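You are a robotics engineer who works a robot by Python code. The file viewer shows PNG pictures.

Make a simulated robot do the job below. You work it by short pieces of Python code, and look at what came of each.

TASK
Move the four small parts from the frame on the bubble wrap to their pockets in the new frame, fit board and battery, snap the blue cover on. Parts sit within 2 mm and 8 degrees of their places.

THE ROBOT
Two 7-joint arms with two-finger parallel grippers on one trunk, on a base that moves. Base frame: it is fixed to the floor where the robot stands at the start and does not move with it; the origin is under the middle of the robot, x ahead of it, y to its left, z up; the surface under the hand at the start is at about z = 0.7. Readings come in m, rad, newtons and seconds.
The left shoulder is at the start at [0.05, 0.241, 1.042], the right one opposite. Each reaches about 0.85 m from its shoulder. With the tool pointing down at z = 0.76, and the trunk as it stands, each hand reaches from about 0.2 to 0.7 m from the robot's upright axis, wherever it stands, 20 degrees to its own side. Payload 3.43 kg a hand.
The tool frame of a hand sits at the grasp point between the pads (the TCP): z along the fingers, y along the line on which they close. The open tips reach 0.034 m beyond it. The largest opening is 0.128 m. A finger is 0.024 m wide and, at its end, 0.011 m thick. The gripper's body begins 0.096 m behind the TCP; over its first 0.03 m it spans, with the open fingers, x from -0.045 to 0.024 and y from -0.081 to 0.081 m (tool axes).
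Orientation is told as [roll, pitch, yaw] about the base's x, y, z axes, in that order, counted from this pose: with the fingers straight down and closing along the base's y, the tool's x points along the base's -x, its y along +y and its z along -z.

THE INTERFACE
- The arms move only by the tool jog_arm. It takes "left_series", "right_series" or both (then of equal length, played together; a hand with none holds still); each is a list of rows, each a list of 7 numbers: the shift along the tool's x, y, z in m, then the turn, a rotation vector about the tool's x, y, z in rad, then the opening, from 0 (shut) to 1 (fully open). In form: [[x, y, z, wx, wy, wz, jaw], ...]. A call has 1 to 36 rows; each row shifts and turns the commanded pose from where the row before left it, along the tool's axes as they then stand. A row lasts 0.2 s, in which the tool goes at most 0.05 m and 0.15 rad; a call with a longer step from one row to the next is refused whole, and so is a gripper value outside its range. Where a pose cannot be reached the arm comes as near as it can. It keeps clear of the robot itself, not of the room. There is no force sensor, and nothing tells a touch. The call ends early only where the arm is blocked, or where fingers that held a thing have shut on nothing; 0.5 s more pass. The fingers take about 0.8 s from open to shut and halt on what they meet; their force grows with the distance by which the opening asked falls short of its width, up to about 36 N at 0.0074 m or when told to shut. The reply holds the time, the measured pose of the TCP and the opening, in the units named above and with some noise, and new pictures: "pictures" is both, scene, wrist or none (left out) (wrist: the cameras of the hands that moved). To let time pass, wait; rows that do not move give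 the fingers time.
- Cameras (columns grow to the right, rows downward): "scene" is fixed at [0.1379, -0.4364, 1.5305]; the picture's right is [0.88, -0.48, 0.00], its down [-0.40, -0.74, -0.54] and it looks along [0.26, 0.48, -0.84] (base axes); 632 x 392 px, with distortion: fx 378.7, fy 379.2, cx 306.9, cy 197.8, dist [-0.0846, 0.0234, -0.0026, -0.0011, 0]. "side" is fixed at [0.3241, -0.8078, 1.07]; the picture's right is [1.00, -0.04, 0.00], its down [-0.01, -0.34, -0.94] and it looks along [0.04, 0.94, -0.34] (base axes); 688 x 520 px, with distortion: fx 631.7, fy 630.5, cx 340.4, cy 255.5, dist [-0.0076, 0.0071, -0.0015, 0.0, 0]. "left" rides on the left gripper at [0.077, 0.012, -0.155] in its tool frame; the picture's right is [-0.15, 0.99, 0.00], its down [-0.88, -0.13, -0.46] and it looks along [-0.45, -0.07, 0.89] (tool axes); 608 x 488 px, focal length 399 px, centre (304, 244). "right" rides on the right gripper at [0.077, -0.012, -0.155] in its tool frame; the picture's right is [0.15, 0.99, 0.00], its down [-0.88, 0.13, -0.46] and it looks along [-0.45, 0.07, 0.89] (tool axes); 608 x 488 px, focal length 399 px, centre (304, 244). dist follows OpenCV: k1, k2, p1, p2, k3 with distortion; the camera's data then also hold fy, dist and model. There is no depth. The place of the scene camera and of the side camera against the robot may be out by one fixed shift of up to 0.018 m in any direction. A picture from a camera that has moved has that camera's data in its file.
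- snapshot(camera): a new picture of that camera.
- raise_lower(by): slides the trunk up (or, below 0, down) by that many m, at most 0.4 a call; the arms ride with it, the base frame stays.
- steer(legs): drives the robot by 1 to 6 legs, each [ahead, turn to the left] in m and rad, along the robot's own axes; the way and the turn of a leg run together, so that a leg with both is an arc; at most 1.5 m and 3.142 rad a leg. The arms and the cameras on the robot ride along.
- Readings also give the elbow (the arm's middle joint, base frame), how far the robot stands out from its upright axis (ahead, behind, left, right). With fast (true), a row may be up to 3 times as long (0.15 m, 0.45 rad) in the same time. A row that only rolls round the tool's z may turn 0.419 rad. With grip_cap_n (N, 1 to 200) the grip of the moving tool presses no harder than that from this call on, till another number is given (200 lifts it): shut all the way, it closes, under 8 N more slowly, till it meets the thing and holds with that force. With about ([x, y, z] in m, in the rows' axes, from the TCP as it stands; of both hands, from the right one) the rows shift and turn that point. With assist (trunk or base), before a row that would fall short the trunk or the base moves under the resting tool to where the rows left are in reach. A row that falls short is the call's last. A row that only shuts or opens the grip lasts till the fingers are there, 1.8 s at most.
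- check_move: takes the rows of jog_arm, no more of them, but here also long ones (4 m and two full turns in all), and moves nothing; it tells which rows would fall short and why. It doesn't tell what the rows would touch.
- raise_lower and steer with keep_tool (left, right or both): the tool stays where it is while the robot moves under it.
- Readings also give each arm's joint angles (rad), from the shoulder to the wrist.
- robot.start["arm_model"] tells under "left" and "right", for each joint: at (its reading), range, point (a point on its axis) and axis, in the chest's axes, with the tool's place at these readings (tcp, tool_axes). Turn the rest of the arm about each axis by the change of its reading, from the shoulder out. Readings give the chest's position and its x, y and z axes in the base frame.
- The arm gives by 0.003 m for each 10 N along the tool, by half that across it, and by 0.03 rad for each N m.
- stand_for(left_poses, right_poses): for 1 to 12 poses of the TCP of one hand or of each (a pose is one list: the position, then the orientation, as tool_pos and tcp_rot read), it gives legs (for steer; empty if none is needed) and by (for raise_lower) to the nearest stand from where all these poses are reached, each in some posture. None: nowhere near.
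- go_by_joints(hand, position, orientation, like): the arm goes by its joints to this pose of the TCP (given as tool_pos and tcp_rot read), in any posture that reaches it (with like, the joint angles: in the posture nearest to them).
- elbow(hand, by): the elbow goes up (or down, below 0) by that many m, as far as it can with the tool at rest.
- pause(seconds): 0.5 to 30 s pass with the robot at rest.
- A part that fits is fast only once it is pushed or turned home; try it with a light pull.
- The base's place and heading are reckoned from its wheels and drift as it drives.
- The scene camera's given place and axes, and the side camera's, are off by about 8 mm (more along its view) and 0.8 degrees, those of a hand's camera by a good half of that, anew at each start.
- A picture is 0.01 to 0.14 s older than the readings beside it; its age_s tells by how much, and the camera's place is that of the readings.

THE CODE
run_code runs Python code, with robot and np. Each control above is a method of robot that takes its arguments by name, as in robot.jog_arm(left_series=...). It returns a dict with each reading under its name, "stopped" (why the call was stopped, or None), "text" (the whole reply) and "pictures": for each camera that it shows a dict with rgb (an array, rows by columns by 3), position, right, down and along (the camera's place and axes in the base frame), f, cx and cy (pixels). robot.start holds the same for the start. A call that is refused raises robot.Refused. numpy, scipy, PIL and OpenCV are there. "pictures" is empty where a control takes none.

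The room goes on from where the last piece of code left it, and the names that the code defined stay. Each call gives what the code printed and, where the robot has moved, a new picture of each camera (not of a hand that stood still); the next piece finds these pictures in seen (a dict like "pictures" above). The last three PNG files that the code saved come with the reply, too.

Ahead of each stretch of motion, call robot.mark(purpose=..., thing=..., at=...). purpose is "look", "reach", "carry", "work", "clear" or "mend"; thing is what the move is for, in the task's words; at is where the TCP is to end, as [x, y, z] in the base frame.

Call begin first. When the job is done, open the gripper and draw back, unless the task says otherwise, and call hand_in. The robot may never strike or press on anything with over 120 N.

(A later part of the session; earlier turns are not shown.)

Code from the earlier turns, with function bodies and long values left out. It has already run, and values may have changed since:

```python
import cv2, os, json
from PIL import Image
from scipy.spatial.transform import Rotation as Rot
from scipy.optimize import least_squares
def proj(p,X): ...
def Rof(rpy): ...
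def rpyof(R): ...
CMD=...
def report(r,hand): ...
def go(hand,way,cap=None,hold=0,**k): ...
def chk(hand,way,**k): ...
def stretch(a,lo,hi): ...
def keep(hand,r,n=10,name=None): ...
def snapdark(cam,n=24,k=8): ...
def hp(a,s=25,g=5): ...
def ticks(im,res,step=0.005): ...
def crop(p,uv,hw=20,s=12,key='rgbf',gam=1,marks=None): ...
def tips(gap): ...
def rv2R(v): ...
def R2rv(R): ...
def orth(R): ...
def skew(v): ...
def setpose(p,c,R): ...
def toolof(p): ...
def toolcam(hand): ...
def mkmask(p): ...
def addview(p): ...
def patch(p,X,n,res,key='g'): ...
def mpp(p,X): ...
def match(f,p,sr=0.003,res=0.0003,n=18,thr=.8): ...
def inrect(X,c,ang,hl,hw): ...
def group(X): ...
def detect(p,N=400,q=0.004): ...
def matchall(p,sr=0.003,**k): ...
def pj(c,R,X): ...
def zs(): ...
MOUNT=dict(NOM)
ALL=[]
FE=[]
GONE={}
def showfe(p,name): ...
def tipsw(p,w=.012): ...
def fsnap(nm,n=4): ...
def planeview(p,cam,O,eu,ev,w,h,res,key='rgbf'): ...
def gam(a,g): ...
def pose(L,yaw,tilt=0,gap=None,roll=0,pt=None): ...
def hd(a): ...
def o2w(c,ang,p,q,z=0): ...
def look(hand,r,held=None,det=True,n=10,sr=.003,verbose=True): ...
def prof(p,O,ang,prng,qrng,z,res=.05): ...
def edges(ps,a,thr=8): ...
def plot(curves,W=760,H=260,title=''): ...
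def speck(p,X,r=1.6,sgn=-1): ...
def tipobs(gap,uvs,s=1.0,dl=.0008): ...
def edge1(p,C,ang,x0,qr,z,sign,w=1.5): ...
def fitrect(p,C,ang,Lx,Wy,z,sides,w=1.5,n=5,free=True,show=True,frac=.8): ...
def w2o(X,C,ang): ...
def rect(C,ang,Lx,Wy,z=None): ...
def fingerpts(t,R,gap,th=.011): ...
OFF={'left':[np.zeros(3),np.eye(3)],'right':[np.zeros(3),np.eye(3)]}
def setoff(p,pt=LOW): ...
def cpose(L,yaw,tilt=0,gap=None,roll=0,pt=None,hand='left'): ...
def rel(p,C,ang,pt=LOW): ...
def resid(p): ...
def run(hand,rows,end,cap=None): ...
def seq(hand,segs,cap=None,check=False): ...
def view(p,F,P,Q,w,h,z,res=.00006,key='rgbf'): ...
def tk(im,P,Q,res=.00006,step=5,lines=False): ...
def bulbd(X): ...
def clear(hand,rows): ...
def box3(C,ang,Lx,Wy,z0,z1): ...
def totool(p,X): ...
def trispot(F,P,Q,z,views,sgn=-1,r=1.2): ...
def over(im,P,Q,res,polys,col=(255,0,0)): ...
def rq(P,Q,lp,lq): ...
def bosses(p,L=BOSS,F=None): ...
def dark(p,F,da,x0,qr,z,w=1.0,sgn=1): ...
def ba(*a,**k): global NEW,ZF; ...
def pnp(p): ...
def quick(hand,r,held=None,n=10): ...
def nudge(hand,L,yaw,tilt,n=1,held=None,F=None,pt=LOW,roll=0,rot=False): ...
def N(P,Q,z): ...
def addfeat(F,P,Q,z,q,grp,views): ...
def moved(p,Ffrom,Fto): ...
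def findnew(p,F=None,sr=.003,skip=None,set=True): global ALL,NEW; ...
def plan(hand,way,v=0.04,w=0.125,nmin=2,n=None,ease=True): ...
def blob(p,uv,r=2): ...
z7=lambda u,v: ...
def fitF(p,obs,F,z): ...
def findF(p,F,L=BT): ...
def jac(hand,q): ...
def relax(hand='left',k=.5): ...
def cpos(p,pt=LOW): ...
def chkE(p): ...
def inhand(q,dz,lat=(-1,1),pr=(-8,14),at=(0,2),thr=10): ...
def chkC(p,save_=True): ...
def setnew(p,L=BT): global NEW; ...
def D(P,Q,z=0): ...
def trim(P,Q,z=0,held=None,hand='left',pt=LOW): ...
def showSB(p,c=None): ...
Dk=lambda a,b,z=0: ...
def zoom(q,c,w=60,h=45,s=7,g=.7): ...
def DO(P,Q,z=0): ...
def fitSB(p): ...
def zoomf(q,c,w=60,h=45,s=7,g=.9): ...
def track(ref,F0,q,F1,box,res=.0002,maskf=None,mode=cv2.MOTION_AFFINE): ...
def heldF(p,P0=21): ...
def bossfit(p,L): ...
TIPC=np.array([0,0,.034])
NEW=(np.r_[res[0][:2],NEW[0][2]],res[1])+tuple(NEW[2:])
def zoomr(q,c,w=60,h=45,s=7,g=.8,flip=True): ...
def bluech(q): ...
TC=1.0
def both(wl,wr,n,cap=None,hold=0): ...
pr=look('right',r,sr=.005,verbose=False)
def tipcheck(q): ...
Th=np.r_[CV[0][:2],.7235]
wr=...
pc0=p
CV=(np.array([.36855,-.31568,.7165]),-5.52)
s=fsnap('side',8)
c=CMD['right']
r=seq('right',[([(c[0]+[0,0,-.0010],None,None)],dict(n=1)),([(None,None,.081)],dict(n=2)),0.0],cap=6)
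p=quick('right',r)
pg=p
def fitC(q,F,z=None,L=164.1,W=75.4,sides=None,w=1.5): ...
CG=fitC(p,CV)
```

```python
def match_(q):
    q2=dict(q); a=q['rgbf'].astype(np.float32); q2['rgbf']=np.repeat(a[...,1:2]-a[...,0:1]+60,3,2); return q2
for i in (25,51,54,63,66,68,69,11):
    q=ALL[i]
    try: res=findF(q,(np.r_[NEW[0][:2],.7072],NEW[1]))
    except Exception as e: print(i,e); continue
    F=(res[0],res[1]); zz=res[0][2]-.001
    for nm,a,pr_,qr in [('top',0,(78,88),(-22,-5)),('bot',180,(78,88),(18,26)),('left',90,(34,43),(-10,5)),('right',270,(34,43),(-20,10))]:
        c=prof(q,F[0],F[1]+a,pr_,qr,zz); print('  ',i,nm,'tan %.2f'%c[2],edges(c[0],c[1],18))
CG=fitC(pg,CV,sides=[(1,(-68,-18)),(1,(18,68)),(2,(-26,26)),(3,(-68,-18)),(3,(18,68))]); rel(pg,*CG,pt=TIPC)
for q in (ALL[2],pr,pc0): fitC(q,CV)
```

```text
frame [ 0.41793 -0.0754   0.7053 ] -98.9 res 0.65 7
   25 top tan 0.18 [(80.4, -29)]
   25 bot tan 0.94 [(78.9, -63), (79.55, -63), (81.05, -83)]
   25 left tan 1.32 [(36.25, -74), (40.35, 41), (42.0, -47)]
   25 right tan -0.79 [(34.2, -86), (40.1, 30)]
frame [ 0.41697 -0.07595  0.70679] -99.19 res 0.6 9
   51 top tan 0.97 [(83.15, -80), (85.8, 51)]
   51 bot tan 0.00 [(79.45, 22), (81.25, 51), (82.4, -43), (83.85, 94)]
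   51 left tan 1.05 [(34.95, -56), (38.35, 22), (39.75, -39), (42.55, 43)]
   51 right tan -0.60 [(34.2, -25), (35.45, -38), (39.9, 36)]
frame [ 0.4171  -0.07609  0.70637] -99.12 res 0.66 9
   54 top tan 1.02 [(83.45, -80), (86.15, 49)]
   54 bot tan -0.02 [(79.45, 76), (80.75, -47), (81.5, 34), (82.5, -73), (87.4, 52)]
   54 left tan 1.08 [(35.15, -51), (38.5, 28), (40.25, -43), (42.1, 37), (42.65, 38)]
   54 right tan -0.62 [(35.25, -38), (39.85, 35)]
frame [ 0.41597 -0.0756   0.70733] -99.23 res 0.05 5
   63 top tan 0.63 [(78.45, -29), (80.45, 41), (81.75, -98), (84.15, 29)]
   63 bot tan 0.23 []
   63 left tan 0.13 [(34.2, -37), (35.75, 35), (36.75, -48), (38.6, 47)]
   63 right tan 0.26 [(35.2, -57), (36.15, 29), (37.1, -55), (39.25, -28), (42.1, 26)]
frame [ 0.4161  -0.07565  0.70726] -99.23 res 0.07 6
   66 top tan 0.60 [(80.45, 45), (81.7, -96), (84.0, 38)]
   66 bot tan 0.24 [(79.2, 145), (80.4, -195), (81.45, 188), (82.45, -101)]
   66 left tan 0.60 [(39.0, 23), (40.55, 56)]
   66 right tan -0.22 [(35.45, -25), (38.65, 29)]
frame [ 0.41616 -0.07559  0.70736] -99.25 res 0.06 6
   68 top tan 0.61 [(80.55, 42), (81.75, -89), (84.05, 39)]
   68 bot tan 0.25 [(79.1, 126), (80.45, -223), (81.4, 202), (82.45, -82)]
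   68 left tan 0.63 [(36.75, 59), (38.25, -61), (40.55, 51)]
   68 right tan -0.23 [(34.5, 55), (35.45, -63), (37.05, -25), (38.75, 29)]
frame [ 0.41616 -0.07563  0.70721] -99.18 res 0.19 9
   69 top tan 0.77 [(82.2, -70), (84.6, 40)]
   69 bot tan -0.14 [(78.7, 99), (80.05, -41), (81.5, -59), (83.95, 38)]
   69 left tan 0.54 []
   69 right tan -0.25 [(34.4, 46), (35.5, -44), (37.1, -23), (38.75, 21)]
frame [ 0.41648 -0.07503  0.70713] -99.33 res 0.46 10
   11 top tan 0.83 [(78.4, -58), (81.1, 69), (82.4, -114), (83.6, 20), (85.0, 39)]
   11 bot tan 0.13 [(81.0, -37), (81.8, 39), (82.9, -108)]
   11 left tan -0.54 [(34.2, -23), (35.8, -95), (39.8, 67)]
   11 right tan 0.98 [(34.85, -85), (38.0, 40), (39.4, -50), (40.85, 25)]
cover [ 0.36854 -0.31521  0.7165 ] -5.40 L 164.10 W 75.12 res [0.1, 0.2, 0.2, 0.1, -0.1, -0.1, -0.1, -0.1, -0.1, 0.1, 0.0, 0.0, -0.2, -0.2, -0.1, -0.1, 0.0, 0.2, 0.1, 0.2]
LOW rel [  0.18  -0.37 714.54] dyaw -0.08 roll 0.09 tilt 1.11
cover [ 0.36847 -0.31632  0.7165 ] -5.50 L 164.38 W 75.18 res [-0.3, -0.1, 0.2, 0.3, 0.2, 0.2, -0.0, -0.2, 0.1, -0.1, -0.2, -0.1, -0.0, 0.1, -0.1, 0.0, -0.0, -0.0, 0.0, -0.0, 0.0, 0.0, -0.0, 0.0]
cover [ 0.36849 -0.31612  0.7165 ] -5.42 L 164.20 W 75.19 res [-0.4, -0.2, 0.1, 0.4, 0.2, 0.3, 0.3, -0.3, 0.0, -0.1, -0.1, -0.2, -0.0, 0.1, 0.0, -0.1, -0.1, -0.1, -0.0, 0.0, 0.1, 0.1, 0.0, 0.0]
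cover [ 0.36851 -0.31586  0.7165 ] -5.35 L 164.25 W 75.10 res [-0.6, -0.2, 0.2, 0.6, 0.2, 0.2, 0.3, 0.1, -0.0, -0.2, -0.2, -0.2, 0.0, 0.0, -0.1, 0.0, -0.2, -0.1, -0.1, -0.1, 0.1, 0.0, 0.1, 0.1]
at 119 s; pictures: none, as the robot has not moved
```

```python
NP=(np.array([.41650,-.07547,.7072]),-99.14)
rows_={'top':[],'bot':[],'left':[],'right':[]}
for q in ALL:
    i=q['id']
    if i<28: continue
    F=NEW if i>=63 else NP
    for nm,a,h,qr in [('top',0,82.5,(-22,-3)),('bot',180,83,(-22,24)),('left',90,38,(-55,-25)),('right',270,38,(-20,10))]:
        X=np.array([o2w(F[0],F[1]+a,h+d,t,.7062) for d in(-4,5) for t in qr]); uv=proj(q,X)
        if not((uv[:,0]>2).all() and (uv[:,0]<605).all() and (uv[:,1]>2).all() and (uv[:,1]<480).all() and all(q['mask'][int(v),int(u)] for u,v in uv)): continue
        c=prof(q,F[0],F[1]+a,(h-6,h+7),qr,.7062); x,g=edge1(match_(q),F[0],F[1]+a,h+2,qr,.7062,1,4)
        rows_[nm].append((round(c[2],2),i,round(x,2),edges(c[0],c[1],22)))
for k,v in rows_.items():
    print(k)
    for x in sorted(v): print('  ',*x)
```

```text
top
   -0.9 73 83.7 [(77.1, -132), (83.7, 40)]
   -0.89 72 83.7 [(77.15, -131), (83.7, 41)]
   -0.87 71 83.65 [(77.25, -126), (83.65, 40)]
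   -0.66 70 82.95 [(76.75, -42), (78.25, -88), (83.0, 41)]
   0.6 66 84.15 [(80.55, 43), (81.75, -96), (84.1, 37)]
   0.61 67 84.2 [(80.6, 45), (81.8, -97), (84.1, 38)]
   0.61 68 84.2 [(80.6, 40), (81.8, -90), (84.1, 38)]
   0.63 59 84.2 [(78.4, -22), (80.45, 48), (81.75, -98), (84.15, 28)]
   0.63 60 84.3 [(78.55, -27), (80.5, 52), (81.85, -101), (84.2, 28)]
   0.63 61 84.4 [(78.7, -26), (80.7, 51), (82.0, -100), (84.35, 31)]
   0.63 62 84.45 [(78.7, -25), (80.7, 51), (82.0, -99), (84.4, 30)]
   0.63 63 84.3 [(78.55, -27), (80.55, 40), (81.85, -97), (84.25, 29)]
   0.77 69 84.75 [(82.25, -69), (84.6, 40)]
bot
   -0.14 69 83.4 [(78.35, 41), (79.3, 34), (81.5, -71), (83.9, 33)]
left
   0.06 34 38.0 [(33.7, -48), (35.3, 30), (36.35, -32), (37.95, 70)]
   0.07 32 38.05 [(33.6, -44), (35.3, 30), (36.4, -39), (38.05, 70)]
   0.07 35 38.05 [(33.7, -43), (35.3, 32), (36.4, -36), (38.0, 70)]
   0.07 36 38.05 [(33.7, -40), (35.3, 30), (36.35, -34), (38.0, 70)]
   0.08 33 38.15 [(33.7, -49), (35.45, 26), (36.5, -33), (38.15, 64)]
   1.05 51 42.7 [(35.1, -39), (38.15, 30), (39.95, -45), (42.65, 45)]
   1.07 52 42.75 [(35.05, -38), (38.25, 25), (40.0, -42), (42.7, 45)]
   1.08 53 42.8 [(35.0, -40), (38.4, 27), (40.05, -43), (42.75, 44)]
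   1.08 54 42.8 [(35.0, -39), (38.45, 27), (40.05, -43), (42.75, 44)]
right
   -0.62 53 39.65 [(33.25, -59), (35.1, -40), (39.7, 35), (44.7, 26)]
   -0.62 54 39.6 [(33.25, -60), (35.1, -38), (39.7, 35), (44.7, 23)]
   -0.61 52 39.6 [(33.35, -60), (35.1, -39), (39.65, 35)]
   -0.6 51 39.55 [(33.35, -60), (35.15, -38), (39.6, 36)]
   -0.25 69 43.55 [(34.35, 46), (35.45, -44), (37.05, -23), (43.55, 28)]
   -0.23 67 38.55 [(34.45, 51), (35.35, -54), (38.65, 29)]
   -0.23 68 38.55 [(34.4, 55), (35.35, -63), (36.95, -25), (38.65, 29)]
   -0.22 66 38.45 [(35.4, -25), (38.6, 29)]
   0.25 61 39.5 [(35.45, -58), (36.4, 26), (37.35, -50), (39.45, -26), (42.4, 30)]
   0.25 62 39.55 [(35.45, -60), (36.4, 30), (37.4, -53), (39.5, -27), (42.4, 29)]
   0.26 60 39.5 [(35.45, -58), (36.35, 31), (37.4, -57), (39.5, -25), (42.35, 28)]
   0.26 63 39.45 [(35.35, -57), (36.3, 29), (37.3, -55), (39.4, -28), (42.25, 26)]
   0.27 59 39.6 [(35.45, -60), (36.4, 31), (37.4, -52), (39.55, -29), (42.35, 25)]
   0.4 32 40.3 [(35.45, -68), (36.85, 34), (37.85, -74), (38.5, 64), (40.2, -44), (42.05, 25)]
   0.41 33 40.2 [(35.35, -65), (36.8, 35), (37.8, -76), (38.45, 64), (40.15, -41), (42.0, 23)]
   0.42 34 40.45 [(35.5, -73), (37.0, 36), (38.0, -80), (38.65, 74), (40.35, -44), (42.1, 23)]
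   0.42 35 40.4 [(35.5, -71), (36.9, 39), (37.9, -78), (38.6, 69), (40.3, -43), (42.05, 22)]
   0.42 36 40.35 [(35.5, -72), (36.9, 39), (37.9, -77), (38.6, 69), (40.3, -42), (42.05, 22)]
at 119 s; pictures: none, as the robot has not moved
```

```python
PT=totool(pg,CG[0]); t,R=toolof(pg); RB=R.T@Rot.from_euler('z',CG[1],degrees=True).as_matrix(); dyaw=np.degrees(rpyof(R)[2])-CG[1]
HELD=totool(pg,box3(CG[0],CG[1],168,79,.714,.718))
yb=NEW[1]+dyaw; PC0=-1.05
robot.mark(purpose='carry',thing='blue cover',at=pose(N(PC0,0,.7130),yb,1.11,pt=PT)[0].round(4).tolist())
OFF['right']=[np.array([.0005,.0010,-.0006]),np.eye(3)]
T=N(PC0,0,.7190); c=CMD['right']; kw=dict(pt=PT,hand='right',roll=.09)
way=[(c[0]+[0,0,.014],None,None),cpose([.388,-.225,.750],-40,1.11,**kw),cpose(T+[-.002,-.010,.016],yb+3,1.11,**kw),cpose(T+[0,0,.003],yb,1.11,**kw),cpose(T,yb,1.11,**kw)]
rows,end=plan('right',way,v=.022); clear('right',rows); k=chk('right',way,v=.022)
if 'every row' in k['text']:
    r=go('right',way,v=.022,hold=1)
    p=look('right',r,held=HELD,verbose=False); rel(p,*NEW[:2],pt=PT); setoff(p,PT); print(MOUNT['right'][0])
    F=heldF(p,0); F2=fitC(p,F,sides=[(1,(-68,-18)),(1,(18,68)),(2,(-26,26)),(3,(-68,-18)),(3,(18,68))]); print(w2o(F2[0],*NEW[:2]),F2[1]-NEW[1])
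    Image.fromarray(np.hstack([tk(gam(view(p,NEW,0,0,110,200,z,.00018),.8),0,0,.00018,step=10) for z in (F[0][2],.7095)])).save('b.png')
```

```text
bulb mm [410, 408, 400, 384, 363, 341, 322, 307, 293, 281, 269, 258, 248, 229, 212, 199, 188, 183, 184, 184] fan 0.269 z [20, 29, 35, 40, 44, 46, 48, 48, 48, 48, 47, 45, 44, 42, 39, 36, 33, 21, 18, 17]
20 every row is in reach
right t 123.7 stopped None pos [ 0.4152 -0.0737  0.7516] err mm [-0.2  1.3 -0. ] rot [  0.06  -1.03 -99.29] gap 0.0727 q [1.532, 0.447, -1.695, 1.813, -1.642, 1.459, -0.033] elbow [0.3406, -0.3571, 1.0273] chest [-0.0004, 0.0002, 1.0404]
view 6 cam in tool [  78.26  -11.08 -155.64]
id 74 matches 14 15 tool [ 0.4153 -0.0732  0.7516] -cmd [-0.16  1.79 -0.06] -meas [-0.32 -0.11 -0.19] rpy [  0.05  -1.05 -99.35] LOW [ 0.4172 -0.062   0.7174]
LOW rel [ -1.77  -0.84 719.54] dyaw -0.13 roll 0.05 tilt 1.05
offset mm [-0.17  1.82 -0.06] deg [ 0.07  0.03 -0.05]
[ 0.07588096 -0.0166894  -0.16359178]
held pitch/roll [-0.06 -0.04]
cover [ 0.41564 -0.07336  0.71954] -99.38 L 164.10 W 75.05 res [0.2, 0.2, 0.2, -0.2, 0.1, -0.0, -0.1, -0.2, 0.0, -0.0, -0.0, -0.0, -0.1, -0.1, -0.0, -0.1, 0.0, 0.1, 0.2, 0.1]
[ -2.15690754  -0.85793879 719.54223405] -0.16617068546261748
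at 124 s; pictures: scene, right, side, b.png
```

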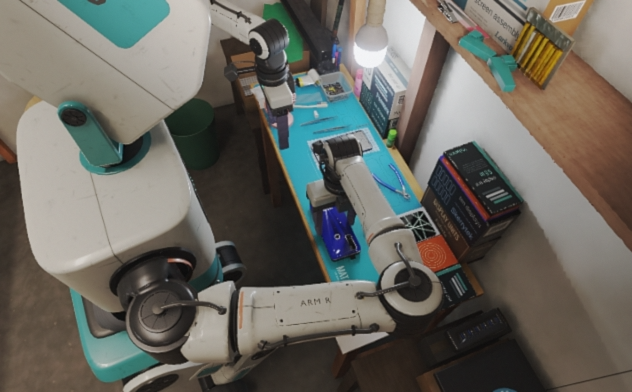

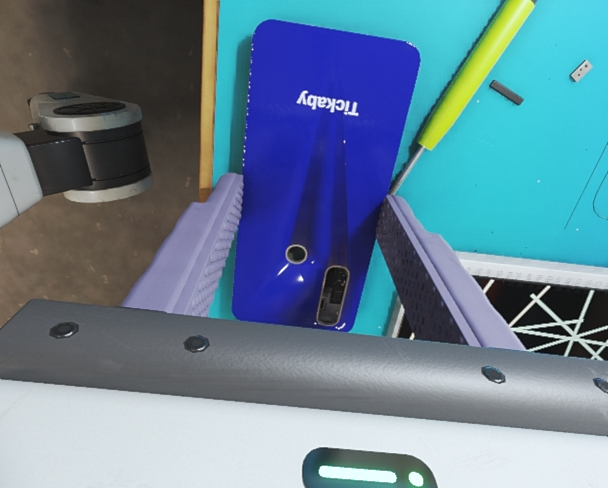

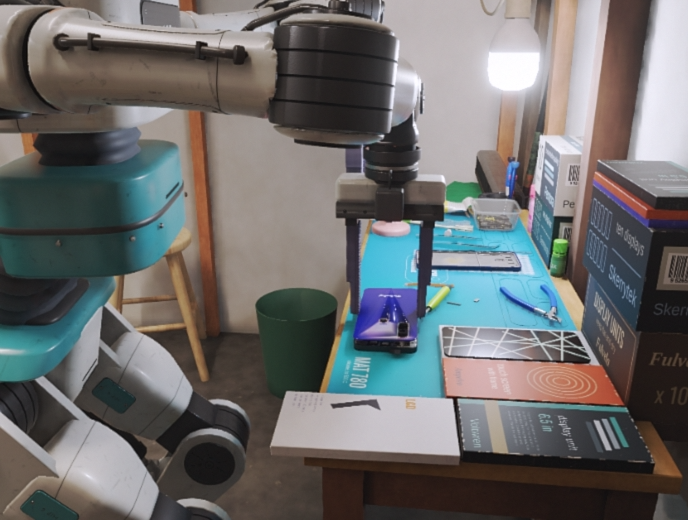

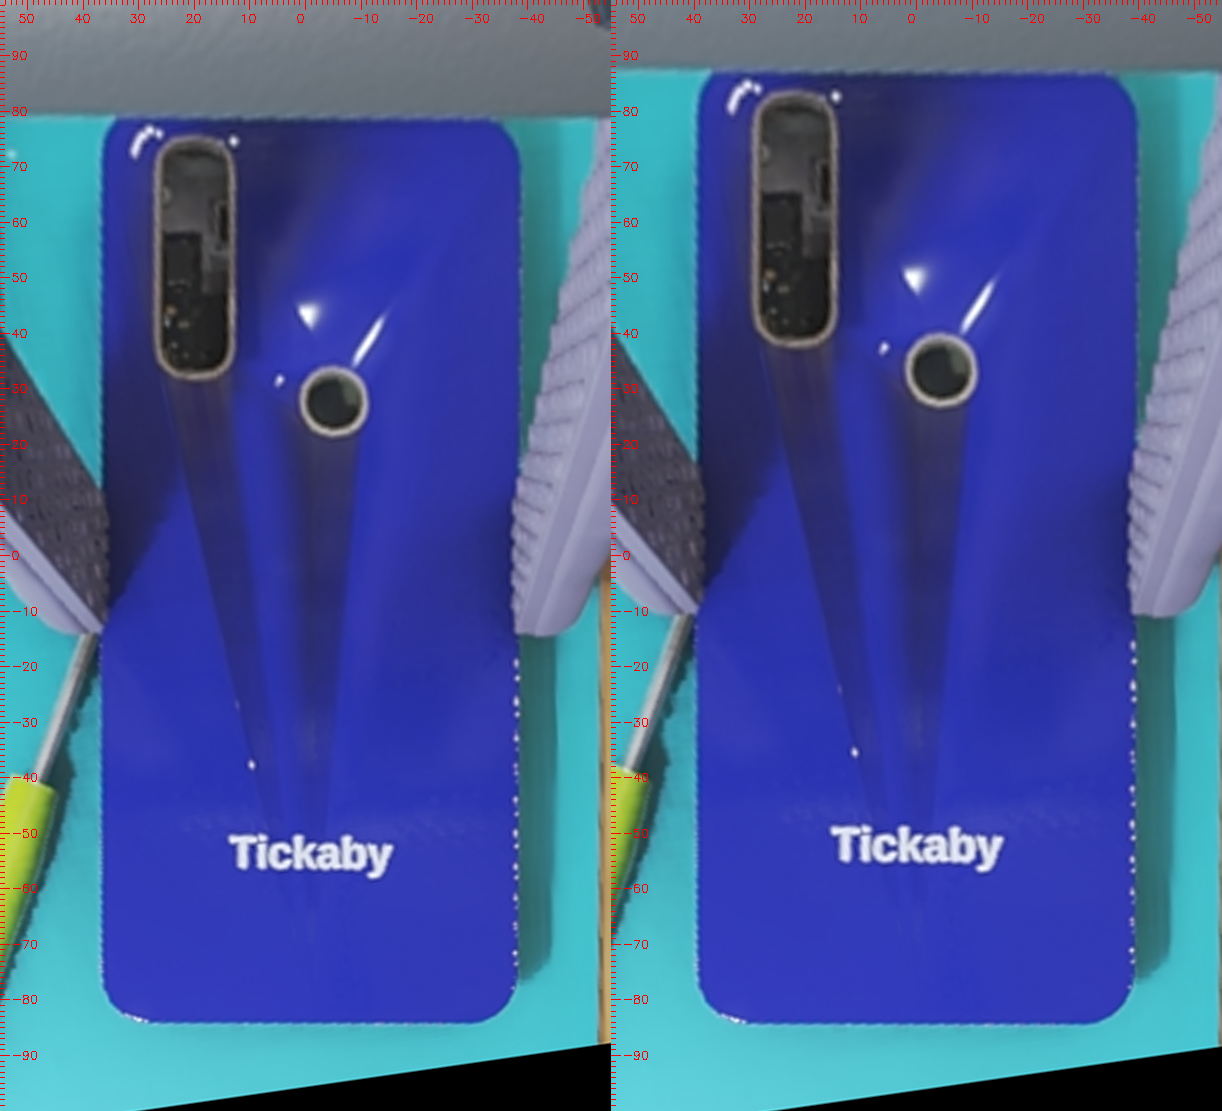

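```python
ph=p
pl=look('left',r,verbose=False,det=False)
s=fsnap('side',10)
def outline(F,z,L=164.5,W=75.3,rad=9.5,P0=0):
    pts=[]
    for (sp,sq,a0) in [(1,1,0),(-1,1,90),(-1,-1,180),(1,-1,270)]:
        for a in np.radians(np.linspace(a0,a0+90,8)): pts.append(o2w(F[0],F[1],P0+sp*(L/2-rad)+rad*np.cos(a),sq*(W/2-rad)+rad*np.sin(a),z))
    return np.array(pts)
def zoomo(q,c,w,h,s,polys,flip=True,g=.8):
    im=zoomr(q,c,w,h,s,g,flip=False).copy(); uv=proj(q,c)
    for X,col in polys: cv2.polylines(im,[(((proj(q,X)-uv)+[w,h])*s*16).round().astype(np.int32)],True,col,1,cv2.LINE_AA,4)
    return im[::-1,::-1].copy() if flip else im
Image.fromarray(zoomo(pl,N(-55,0,.712),65,55,10,[(outline(NEW,.7105,P0=PC0),(255,0,0)),(outline(F,F[0][2],P0=-.2),(255,255,0))])).save('a.png')
Image.fromarray(zoomr(s,N(30,0,.712),55,42,11,flip=False)).save('b.png')
Image.fromarray(np.hstack([tk(stretch(view(q,NEW,60,21,24,50,.7072,.00006),lo,hi),60,21,.00006) for q,lo,hi in ((ph,10,130),(ALL[63],10,230))])).save('c.png')
print([(f['grp'],np.round(f['obs'][ph['id']]).tolist(),(proj(ph,f['X'])-f['obs'][ph['id']]).round(1).tolist()) for f in FE if ph['id'] in f['obs'] and len(f['obs'])>2])
```

```text
view 68 cam in tool [  77.44   12.24 -154.41]
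id 75 matches 20 19 tool [0.3909 0.1689 0.8574] -cmd [ 0.87 -1.08 -2.56] -meas [-0.23 -0.03 -0.09] rpy [ 0.09 -0.9  -9.02] LOW [0.3796 0.1708 0.8233]
[('box', [582.0, 293.0], [-0.5, -0.3]), ('box', [572.0, 316.0], [-0.1, 0.0]), ('box', [542.0, 288.0], [-0.2, 0.1]), ('mat', [583.0, 72.0], [-0.2, 0.0]), ('mat', [488.0, 89.0], [-0.2, -1.0]), ('mat', [517.0, 102.0], [0.5, 0.0]), ('mat', [538.0, 181.0], [-0.0, 0.1]), ('box', [541.0, 298.0], [0.1, 0.1]), ('box', [537.0, 281.0], [-0.1, -0.0]), ('mat', [492.0, 232.0], [0.2, 0.1]), ('box', [592.0, 290.0], [-0.5, -0.1]), ('box', [537.0, 281.0], [0.0, -0.1]), ('box', [557.0, 284.0], [0.6, -0.1]), ('mat', [427.0, 149.0], [-0.8, -2.8]), ('box', [573.0, 326.0], [0.0, 0.1]), ('box', [577.0, 317.0], [0.1, -0.0]), ('mat', [577.0, 229.0], [0.0, 0.1])]
at 124 s; pictures: a.png, b.png, c.png
```

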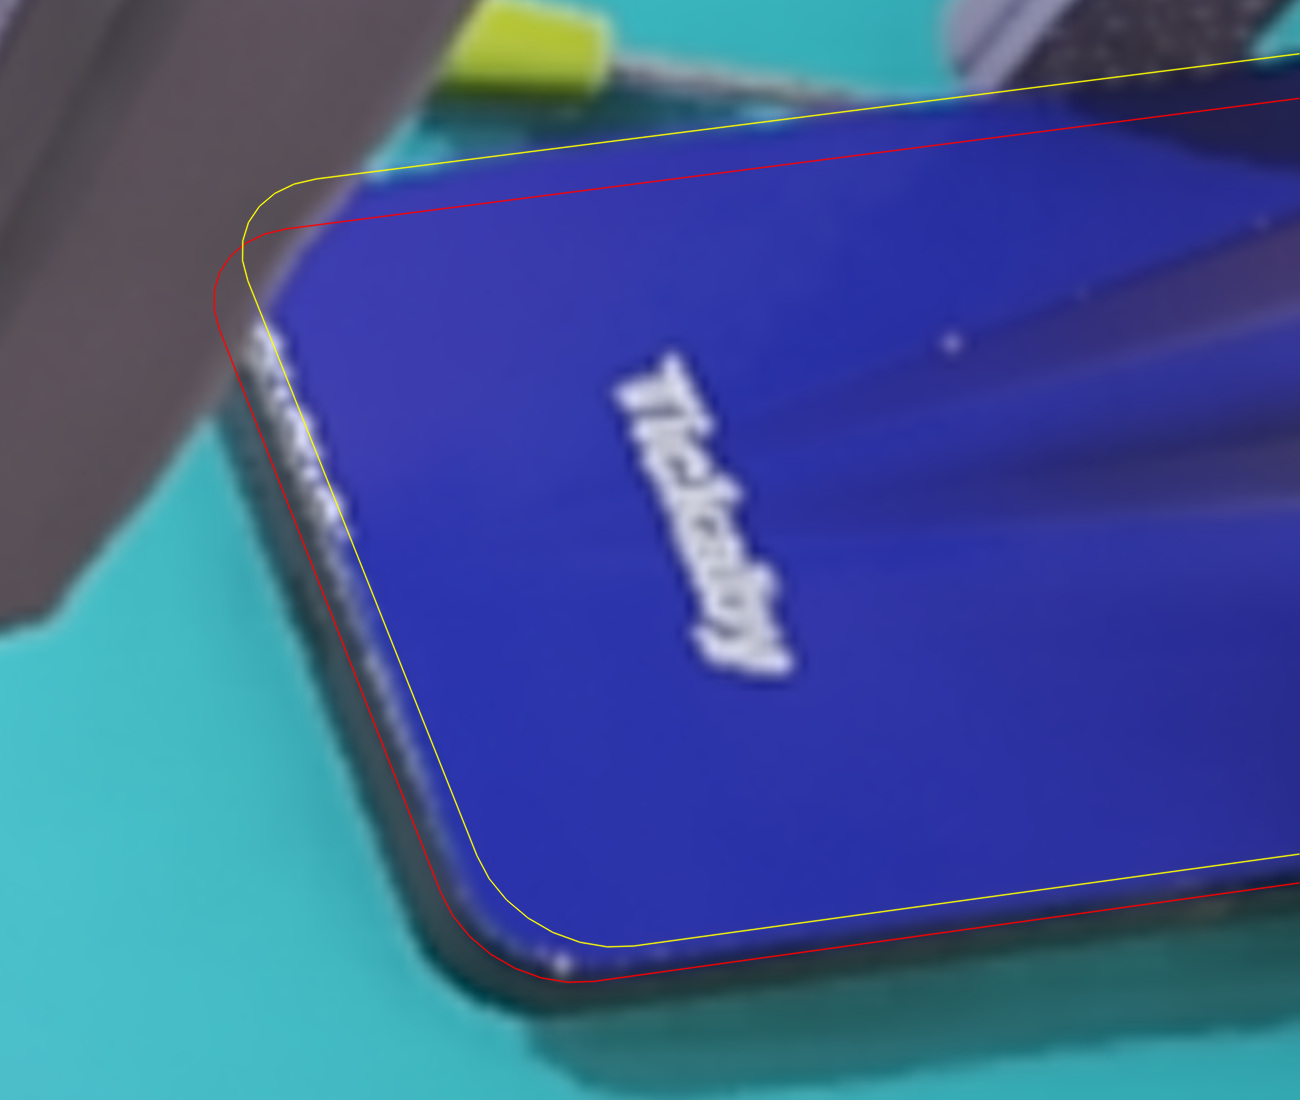

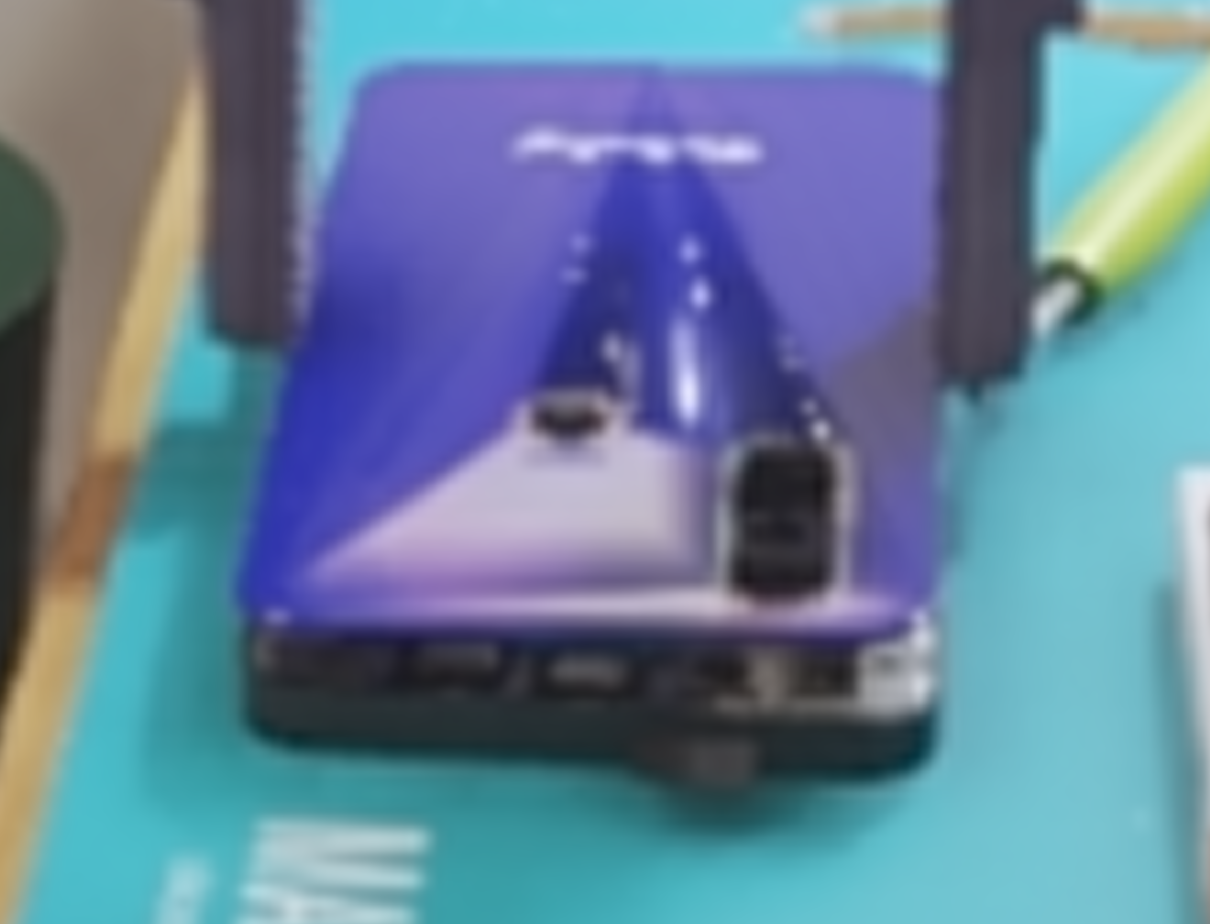

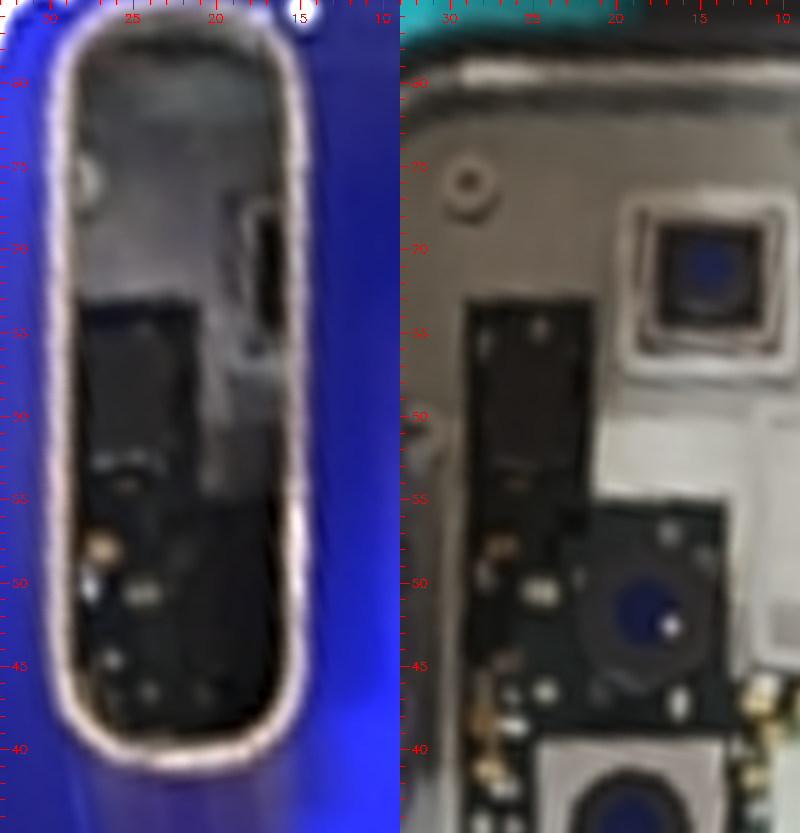

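```python
SD=[(1,(-68,-18)),(1,(18,68)),(2,(-26,26)),(3,(-68,-18)),(3,(18,68))]
def covernow(r):
    p=quick('right',r,held=HELD); rel(p,*NEW[:2],pt=PT); setoff(p,PT)
    F=heldF(p,0); F2=fitC(p,F,L=164.6,sides=SD); print('COVER in NEW',w2o(F2[0],*NEW[:2]).round(2),round(F2[1]-NEW[1],2))
    Image.fromarray(np.hstack([tk(stretch(view(q,NEW,58,21,24,50,.7072,.00006),lo,hi),58,21,.00006) for q,lo,hi in ((p,10,130),(ALL[63],10,230))])).save('c.png')
    return p
c=CMD['right']
r=go('right',[(c[0]+D(.35,.4,-4.4),None,None)],n=2,hold=2)
p=covernow(r)
s1=fsnap('side',10); Image.fromarray(zoomr(s1,N(30,0,.712),55,42,11,flip=False)).save('b.png')
```

```text
right t 124.6 stopped None pos [ 0.4145 -0.0749  0.7468] err mm [-1.3  0.5 -0.4] rot [  0.17  -1.03 -99.29] gap 0.0727 q [1.525, 0.45, -1.7, 1.815, -1.651, 1.452, -0.037] elbow [0.3366, -0.3608, 1.0254] chest [-0.0004, 0.0002, 1.0404]
view 7 cam in tool [  76.78  -10.43 -156.34]
id 76 matches 19 17 -meas [-0.02  0.46  0.18] LOW [ 0.417  -0.0633  0.7133]
LOW rel [ -0.46  -0.75 715.43] dyaw -0.03 roll 0.20 tilt 0.99
offset mm [-0.63  0.93  0.23] deg [ 0.1  -0.13  0.06]
held pitch/roll [-0.12  0.11]
cover [ 0.41547 -0.07478  0.71543] -99.30 L 164.60 W 75.20 res [0.2, 0.1, 0.2, -0.2, 0.1, -0.0, -0.1, -0.2, -0.0, -0.0, 0.0, 0.0, -0.1, -0.1, -0.1, -0.0, -0.0, 0.1, 0.2, 0.1]
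COVER in NEW [ -0.72  -0.8  715.43] -0.09
at 125 s; pictures: scene, right, side, c.png, b.png
```

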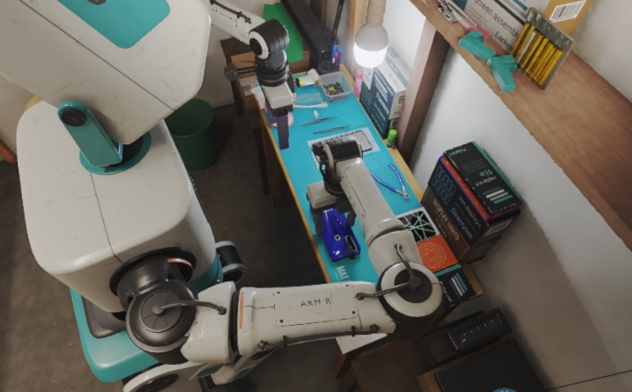

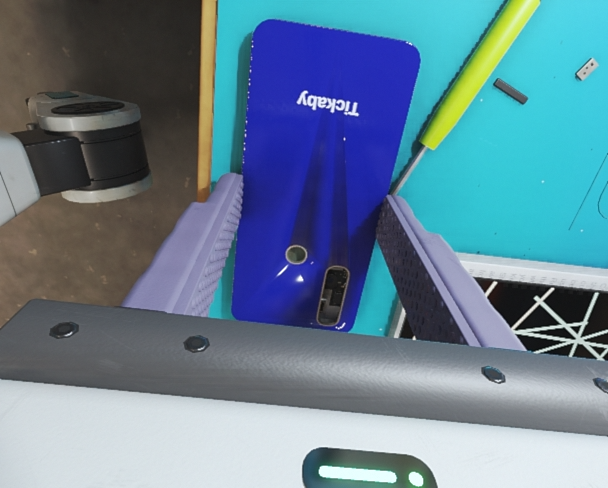

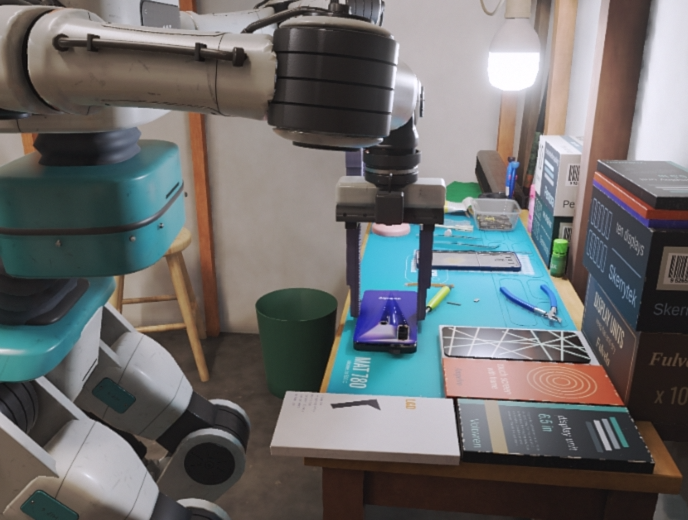

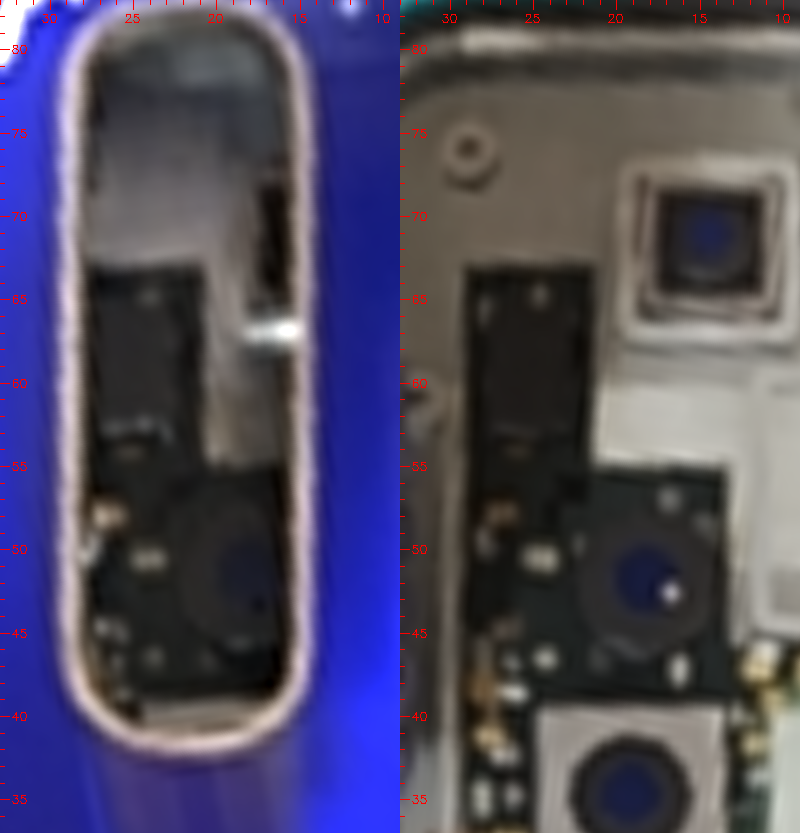

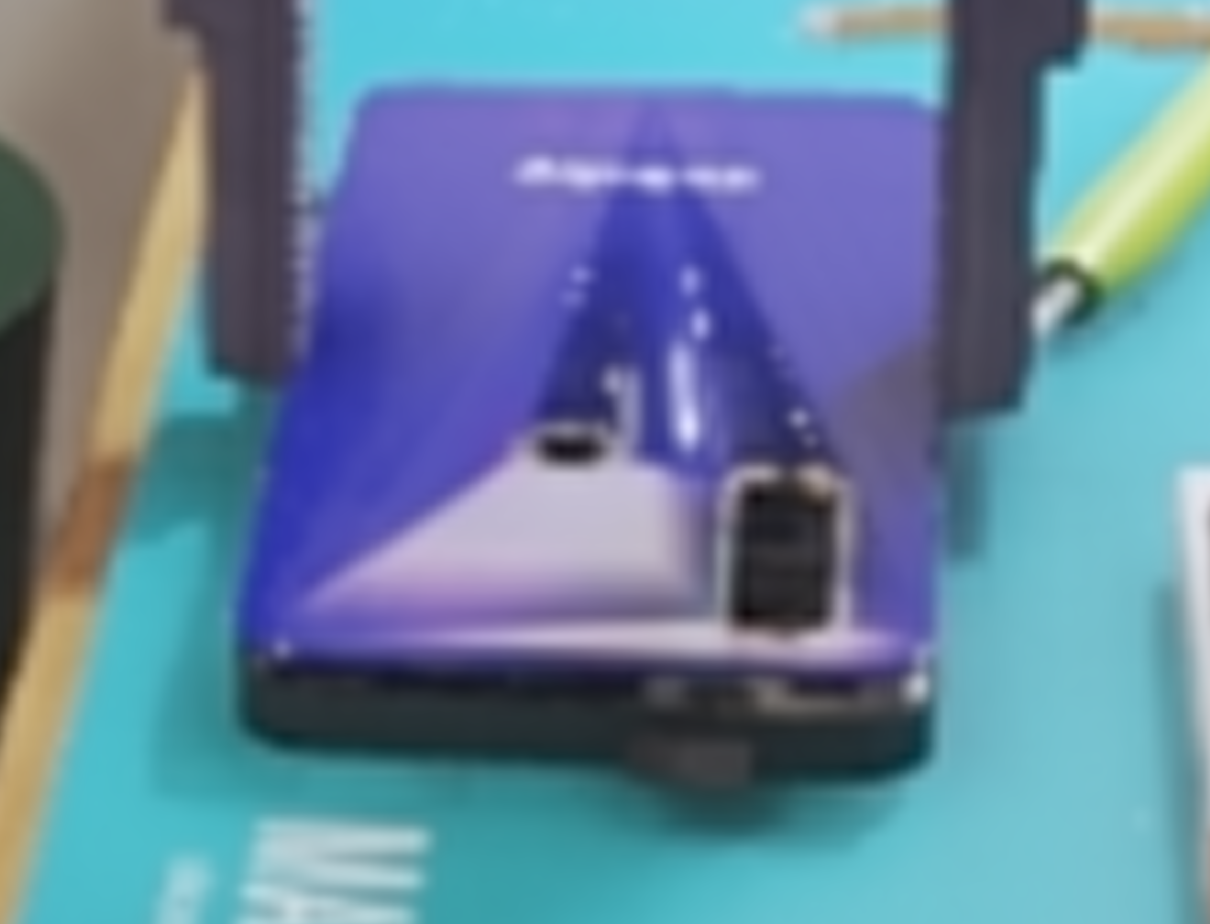

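```python
c=CMD['right']
r=go('right',[(c[0]+D(-.15,.4,-.8),None,None),(c[0]+D(-.15,.4,-2.9),None,None)],n=3,hold=2)
p=covernow(r)
def hole(q,F):
    # ring centre of the round hole, in frame F at its height
    a=view(q,F,30,-4,18,18,F[0][2],.00005); m=((a[...,0]+a[...,1])/2-a[...,2]>-45).astype(np.uint8); n,lab,st,cen=cv2.connectedComponentsWithStats(m); k=lab[180,180]
    return np.array([30-(cen[k][1]-179.5)*.05,-4-(cen[k][0]-179.5)*.05]).round(2)
print([hole(q,heldF(q,0)) for q in (pg,ph,ALL[76],p)])
s2=fsnap('side',10); Image.fromarray(zoomr(s2,N(30,0,.712),55,42,11,flip=False)).save('b.png')
```

```text
right t 125.7 stopped None pos [ 0.4163 -0.075   0.7454] err mm [0.1 0.4 1.1] rot [  0.06  -0.92 -99.29] gap 0.0727 q [1.52, 0.45, -1.702, 1.813, -1.653, 1.449, -0.038] elbow [0.3366, -0.3594, 1.0221] chest [-0.0005, 0.0002, 1.0405]
view 8 cam in tool [  78.77  -11.11 -155.39]
id 77 matches 16 16 -meas [-1.56 -0.07  0.32] LOW [ 0.417  -0.063   0.7116]
LOW rel [ -0.8   -0.82 713.74] dyaw -0.07 roll 0.05 tilt 0.92
offset mm [-1.07  1.19  1.44] deg [0.19 0.01 0.02]
held pitch/roll [-0.18 -0.04]
cover [ 0.41536 -0.07443  0.71374] -99.36 L 164.60 W 75.30 res [0.0, 0.0, -0.0, -0.2, 0.1, 0.1, 0.0, -0.0, 0.0, 0.0, -0.0, -0.0, 0.0, 0.1, 0.0, 0.0, -0.1, -0.1, 0.0, -0.0]
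COVER in NEW [ -1.05  -0.96 713.74] -0.15
held pitch/roll [-0.    0.02]
held pitch/roll [-0.06 -0.04]
held pitch/roll [-0.12  0.11]
held pitch/roll [-0.18 -0.04]
[array([29.32, -3.4 ]), array([27.97, -3.67]), array([28.13, -3.64]), array([28.15, -3.64])]
at 126 s; pictures: scene, side, c.png, b.png
```

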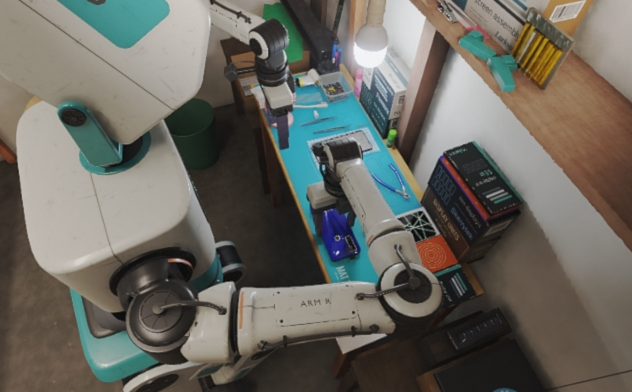

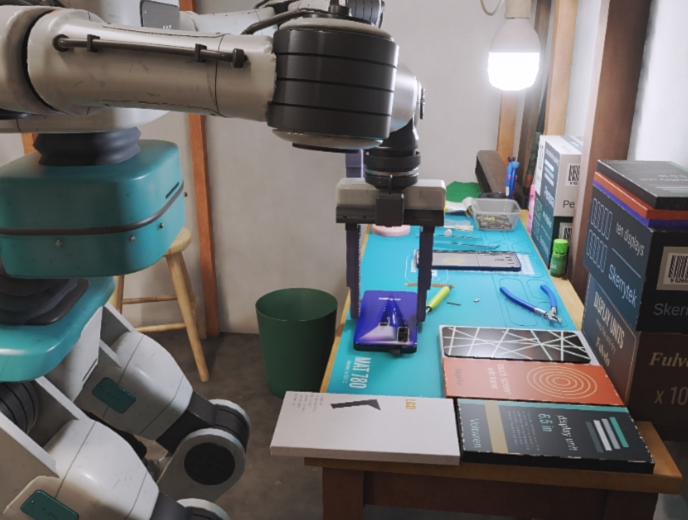

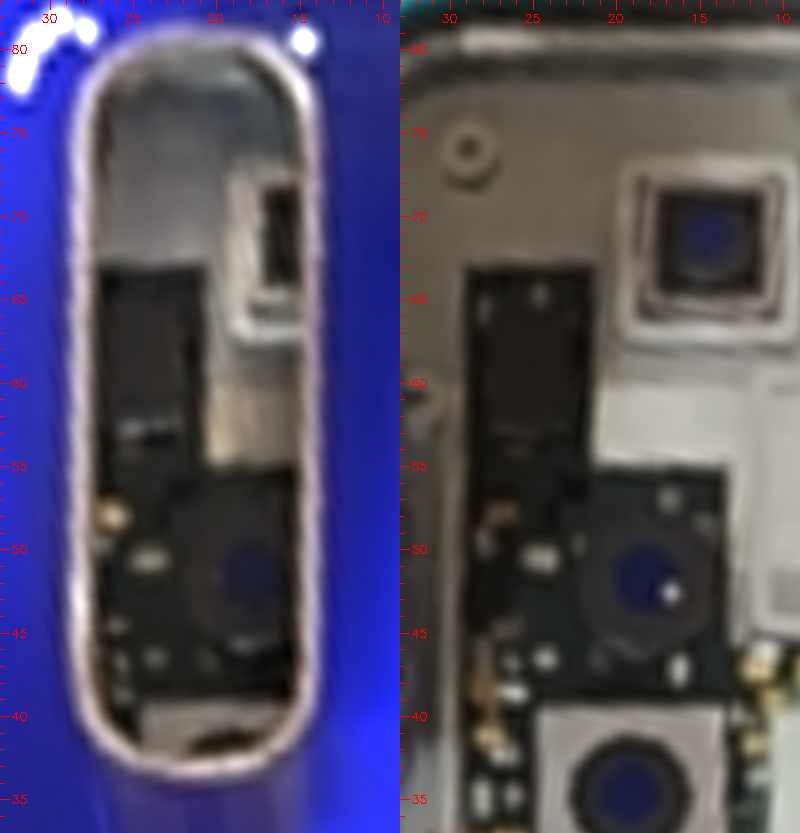

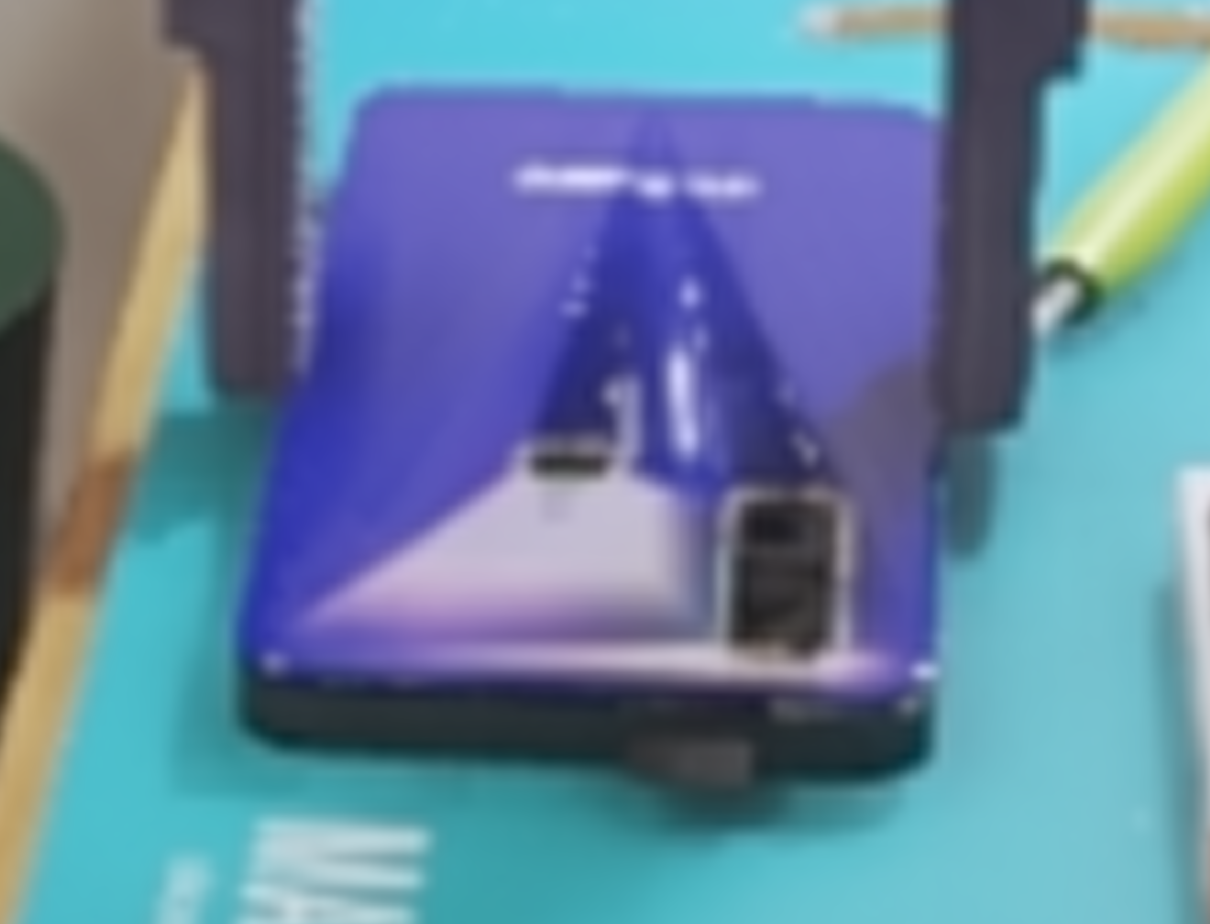

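```python
pset=p
robot.mark(purpose='reach',thing='blue cover (to press it home)',at=pose(N(PC0,-.8,.7140),yb,0,pt=TIPC)[0].round(4).tolist())
c=CMD['right']; Rv=c[1]@rv2R([0,0,0]); 
OFF['right'][0]=np.array([-.0007,.0009,.0002])
w=cpose(N(PC0,-.7,.7205),yb,0,0.05,pt=TIPC,hand='right'); w2=cpose(N(PC0,-.7,.7185),yb,0,0.0,pt=TIPC,hand='right')
r=seq('right',[0.083,([(c[0]+[0,0,.008],None,None)],dict(n=2)),([w,w2],dict(n=4)),0.0],cap=20)
p=quick('right',r,held=totool(pset,box3(N(PC0,0),NEW[1],172,84,.703,.716))); rel(p,*NEW[:2],pt=TIPC); setoff(p,TIPC); prest=p
for z in (.7130,.7140):
    F2=fitC(p,(N(PC0,-.9,z),NEW[1]),L=164.6,sides=[(0,(14,26)),(0,(-26,-22)),(1,(-55,-5)),(1,(5,68)),(2,(-26,26)),(3,(-68,-5)),(3,(5,40))]); print('COVER in NEW',w2o(F2[0],*NEW[:2]).round(2),round(F2[1]-NEW[1],2))
s3=fsnap('side',10); Image.fromarray(zoomr(s3,N(30,0,.712),55,42,11,flip=False)).save('b.png')
Image.fromarray(tk(gam(view(p,NEW,0,0,110,200,.7135,.00018),.8),0,0,.00018,step=10)).save('a.png')
```

```text
right t 130.2 stopped None pos [ 0.4161 -0.075   0.7519] err mm [-0.2  0.3 -0.4] rot [  0.06  -0.06 -99.18] gap 0.0003 q [1.529, 0.463, -1.688, 1.822, -1.642, 1.45, -0.044] elbow [0.3385, -0.3606, 1.0271] chest [-0.0004, 0.0002, 1.0404]
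Traceback (most recent call last):
  File "code123", line 7, in <module>
    p=quick('right',r,held=totool(pset,box3(N(PC0,0),NEW[1],172,84,.703,.716))); rel(p,*NEW[:2],pt=TIPC); setoff(p,TIPC); prest=p
                                            ~^^^^^^^
TypeError: N() missing 1 required positional argument: 'z'
at 130 s; pictures: scene, right, side
```

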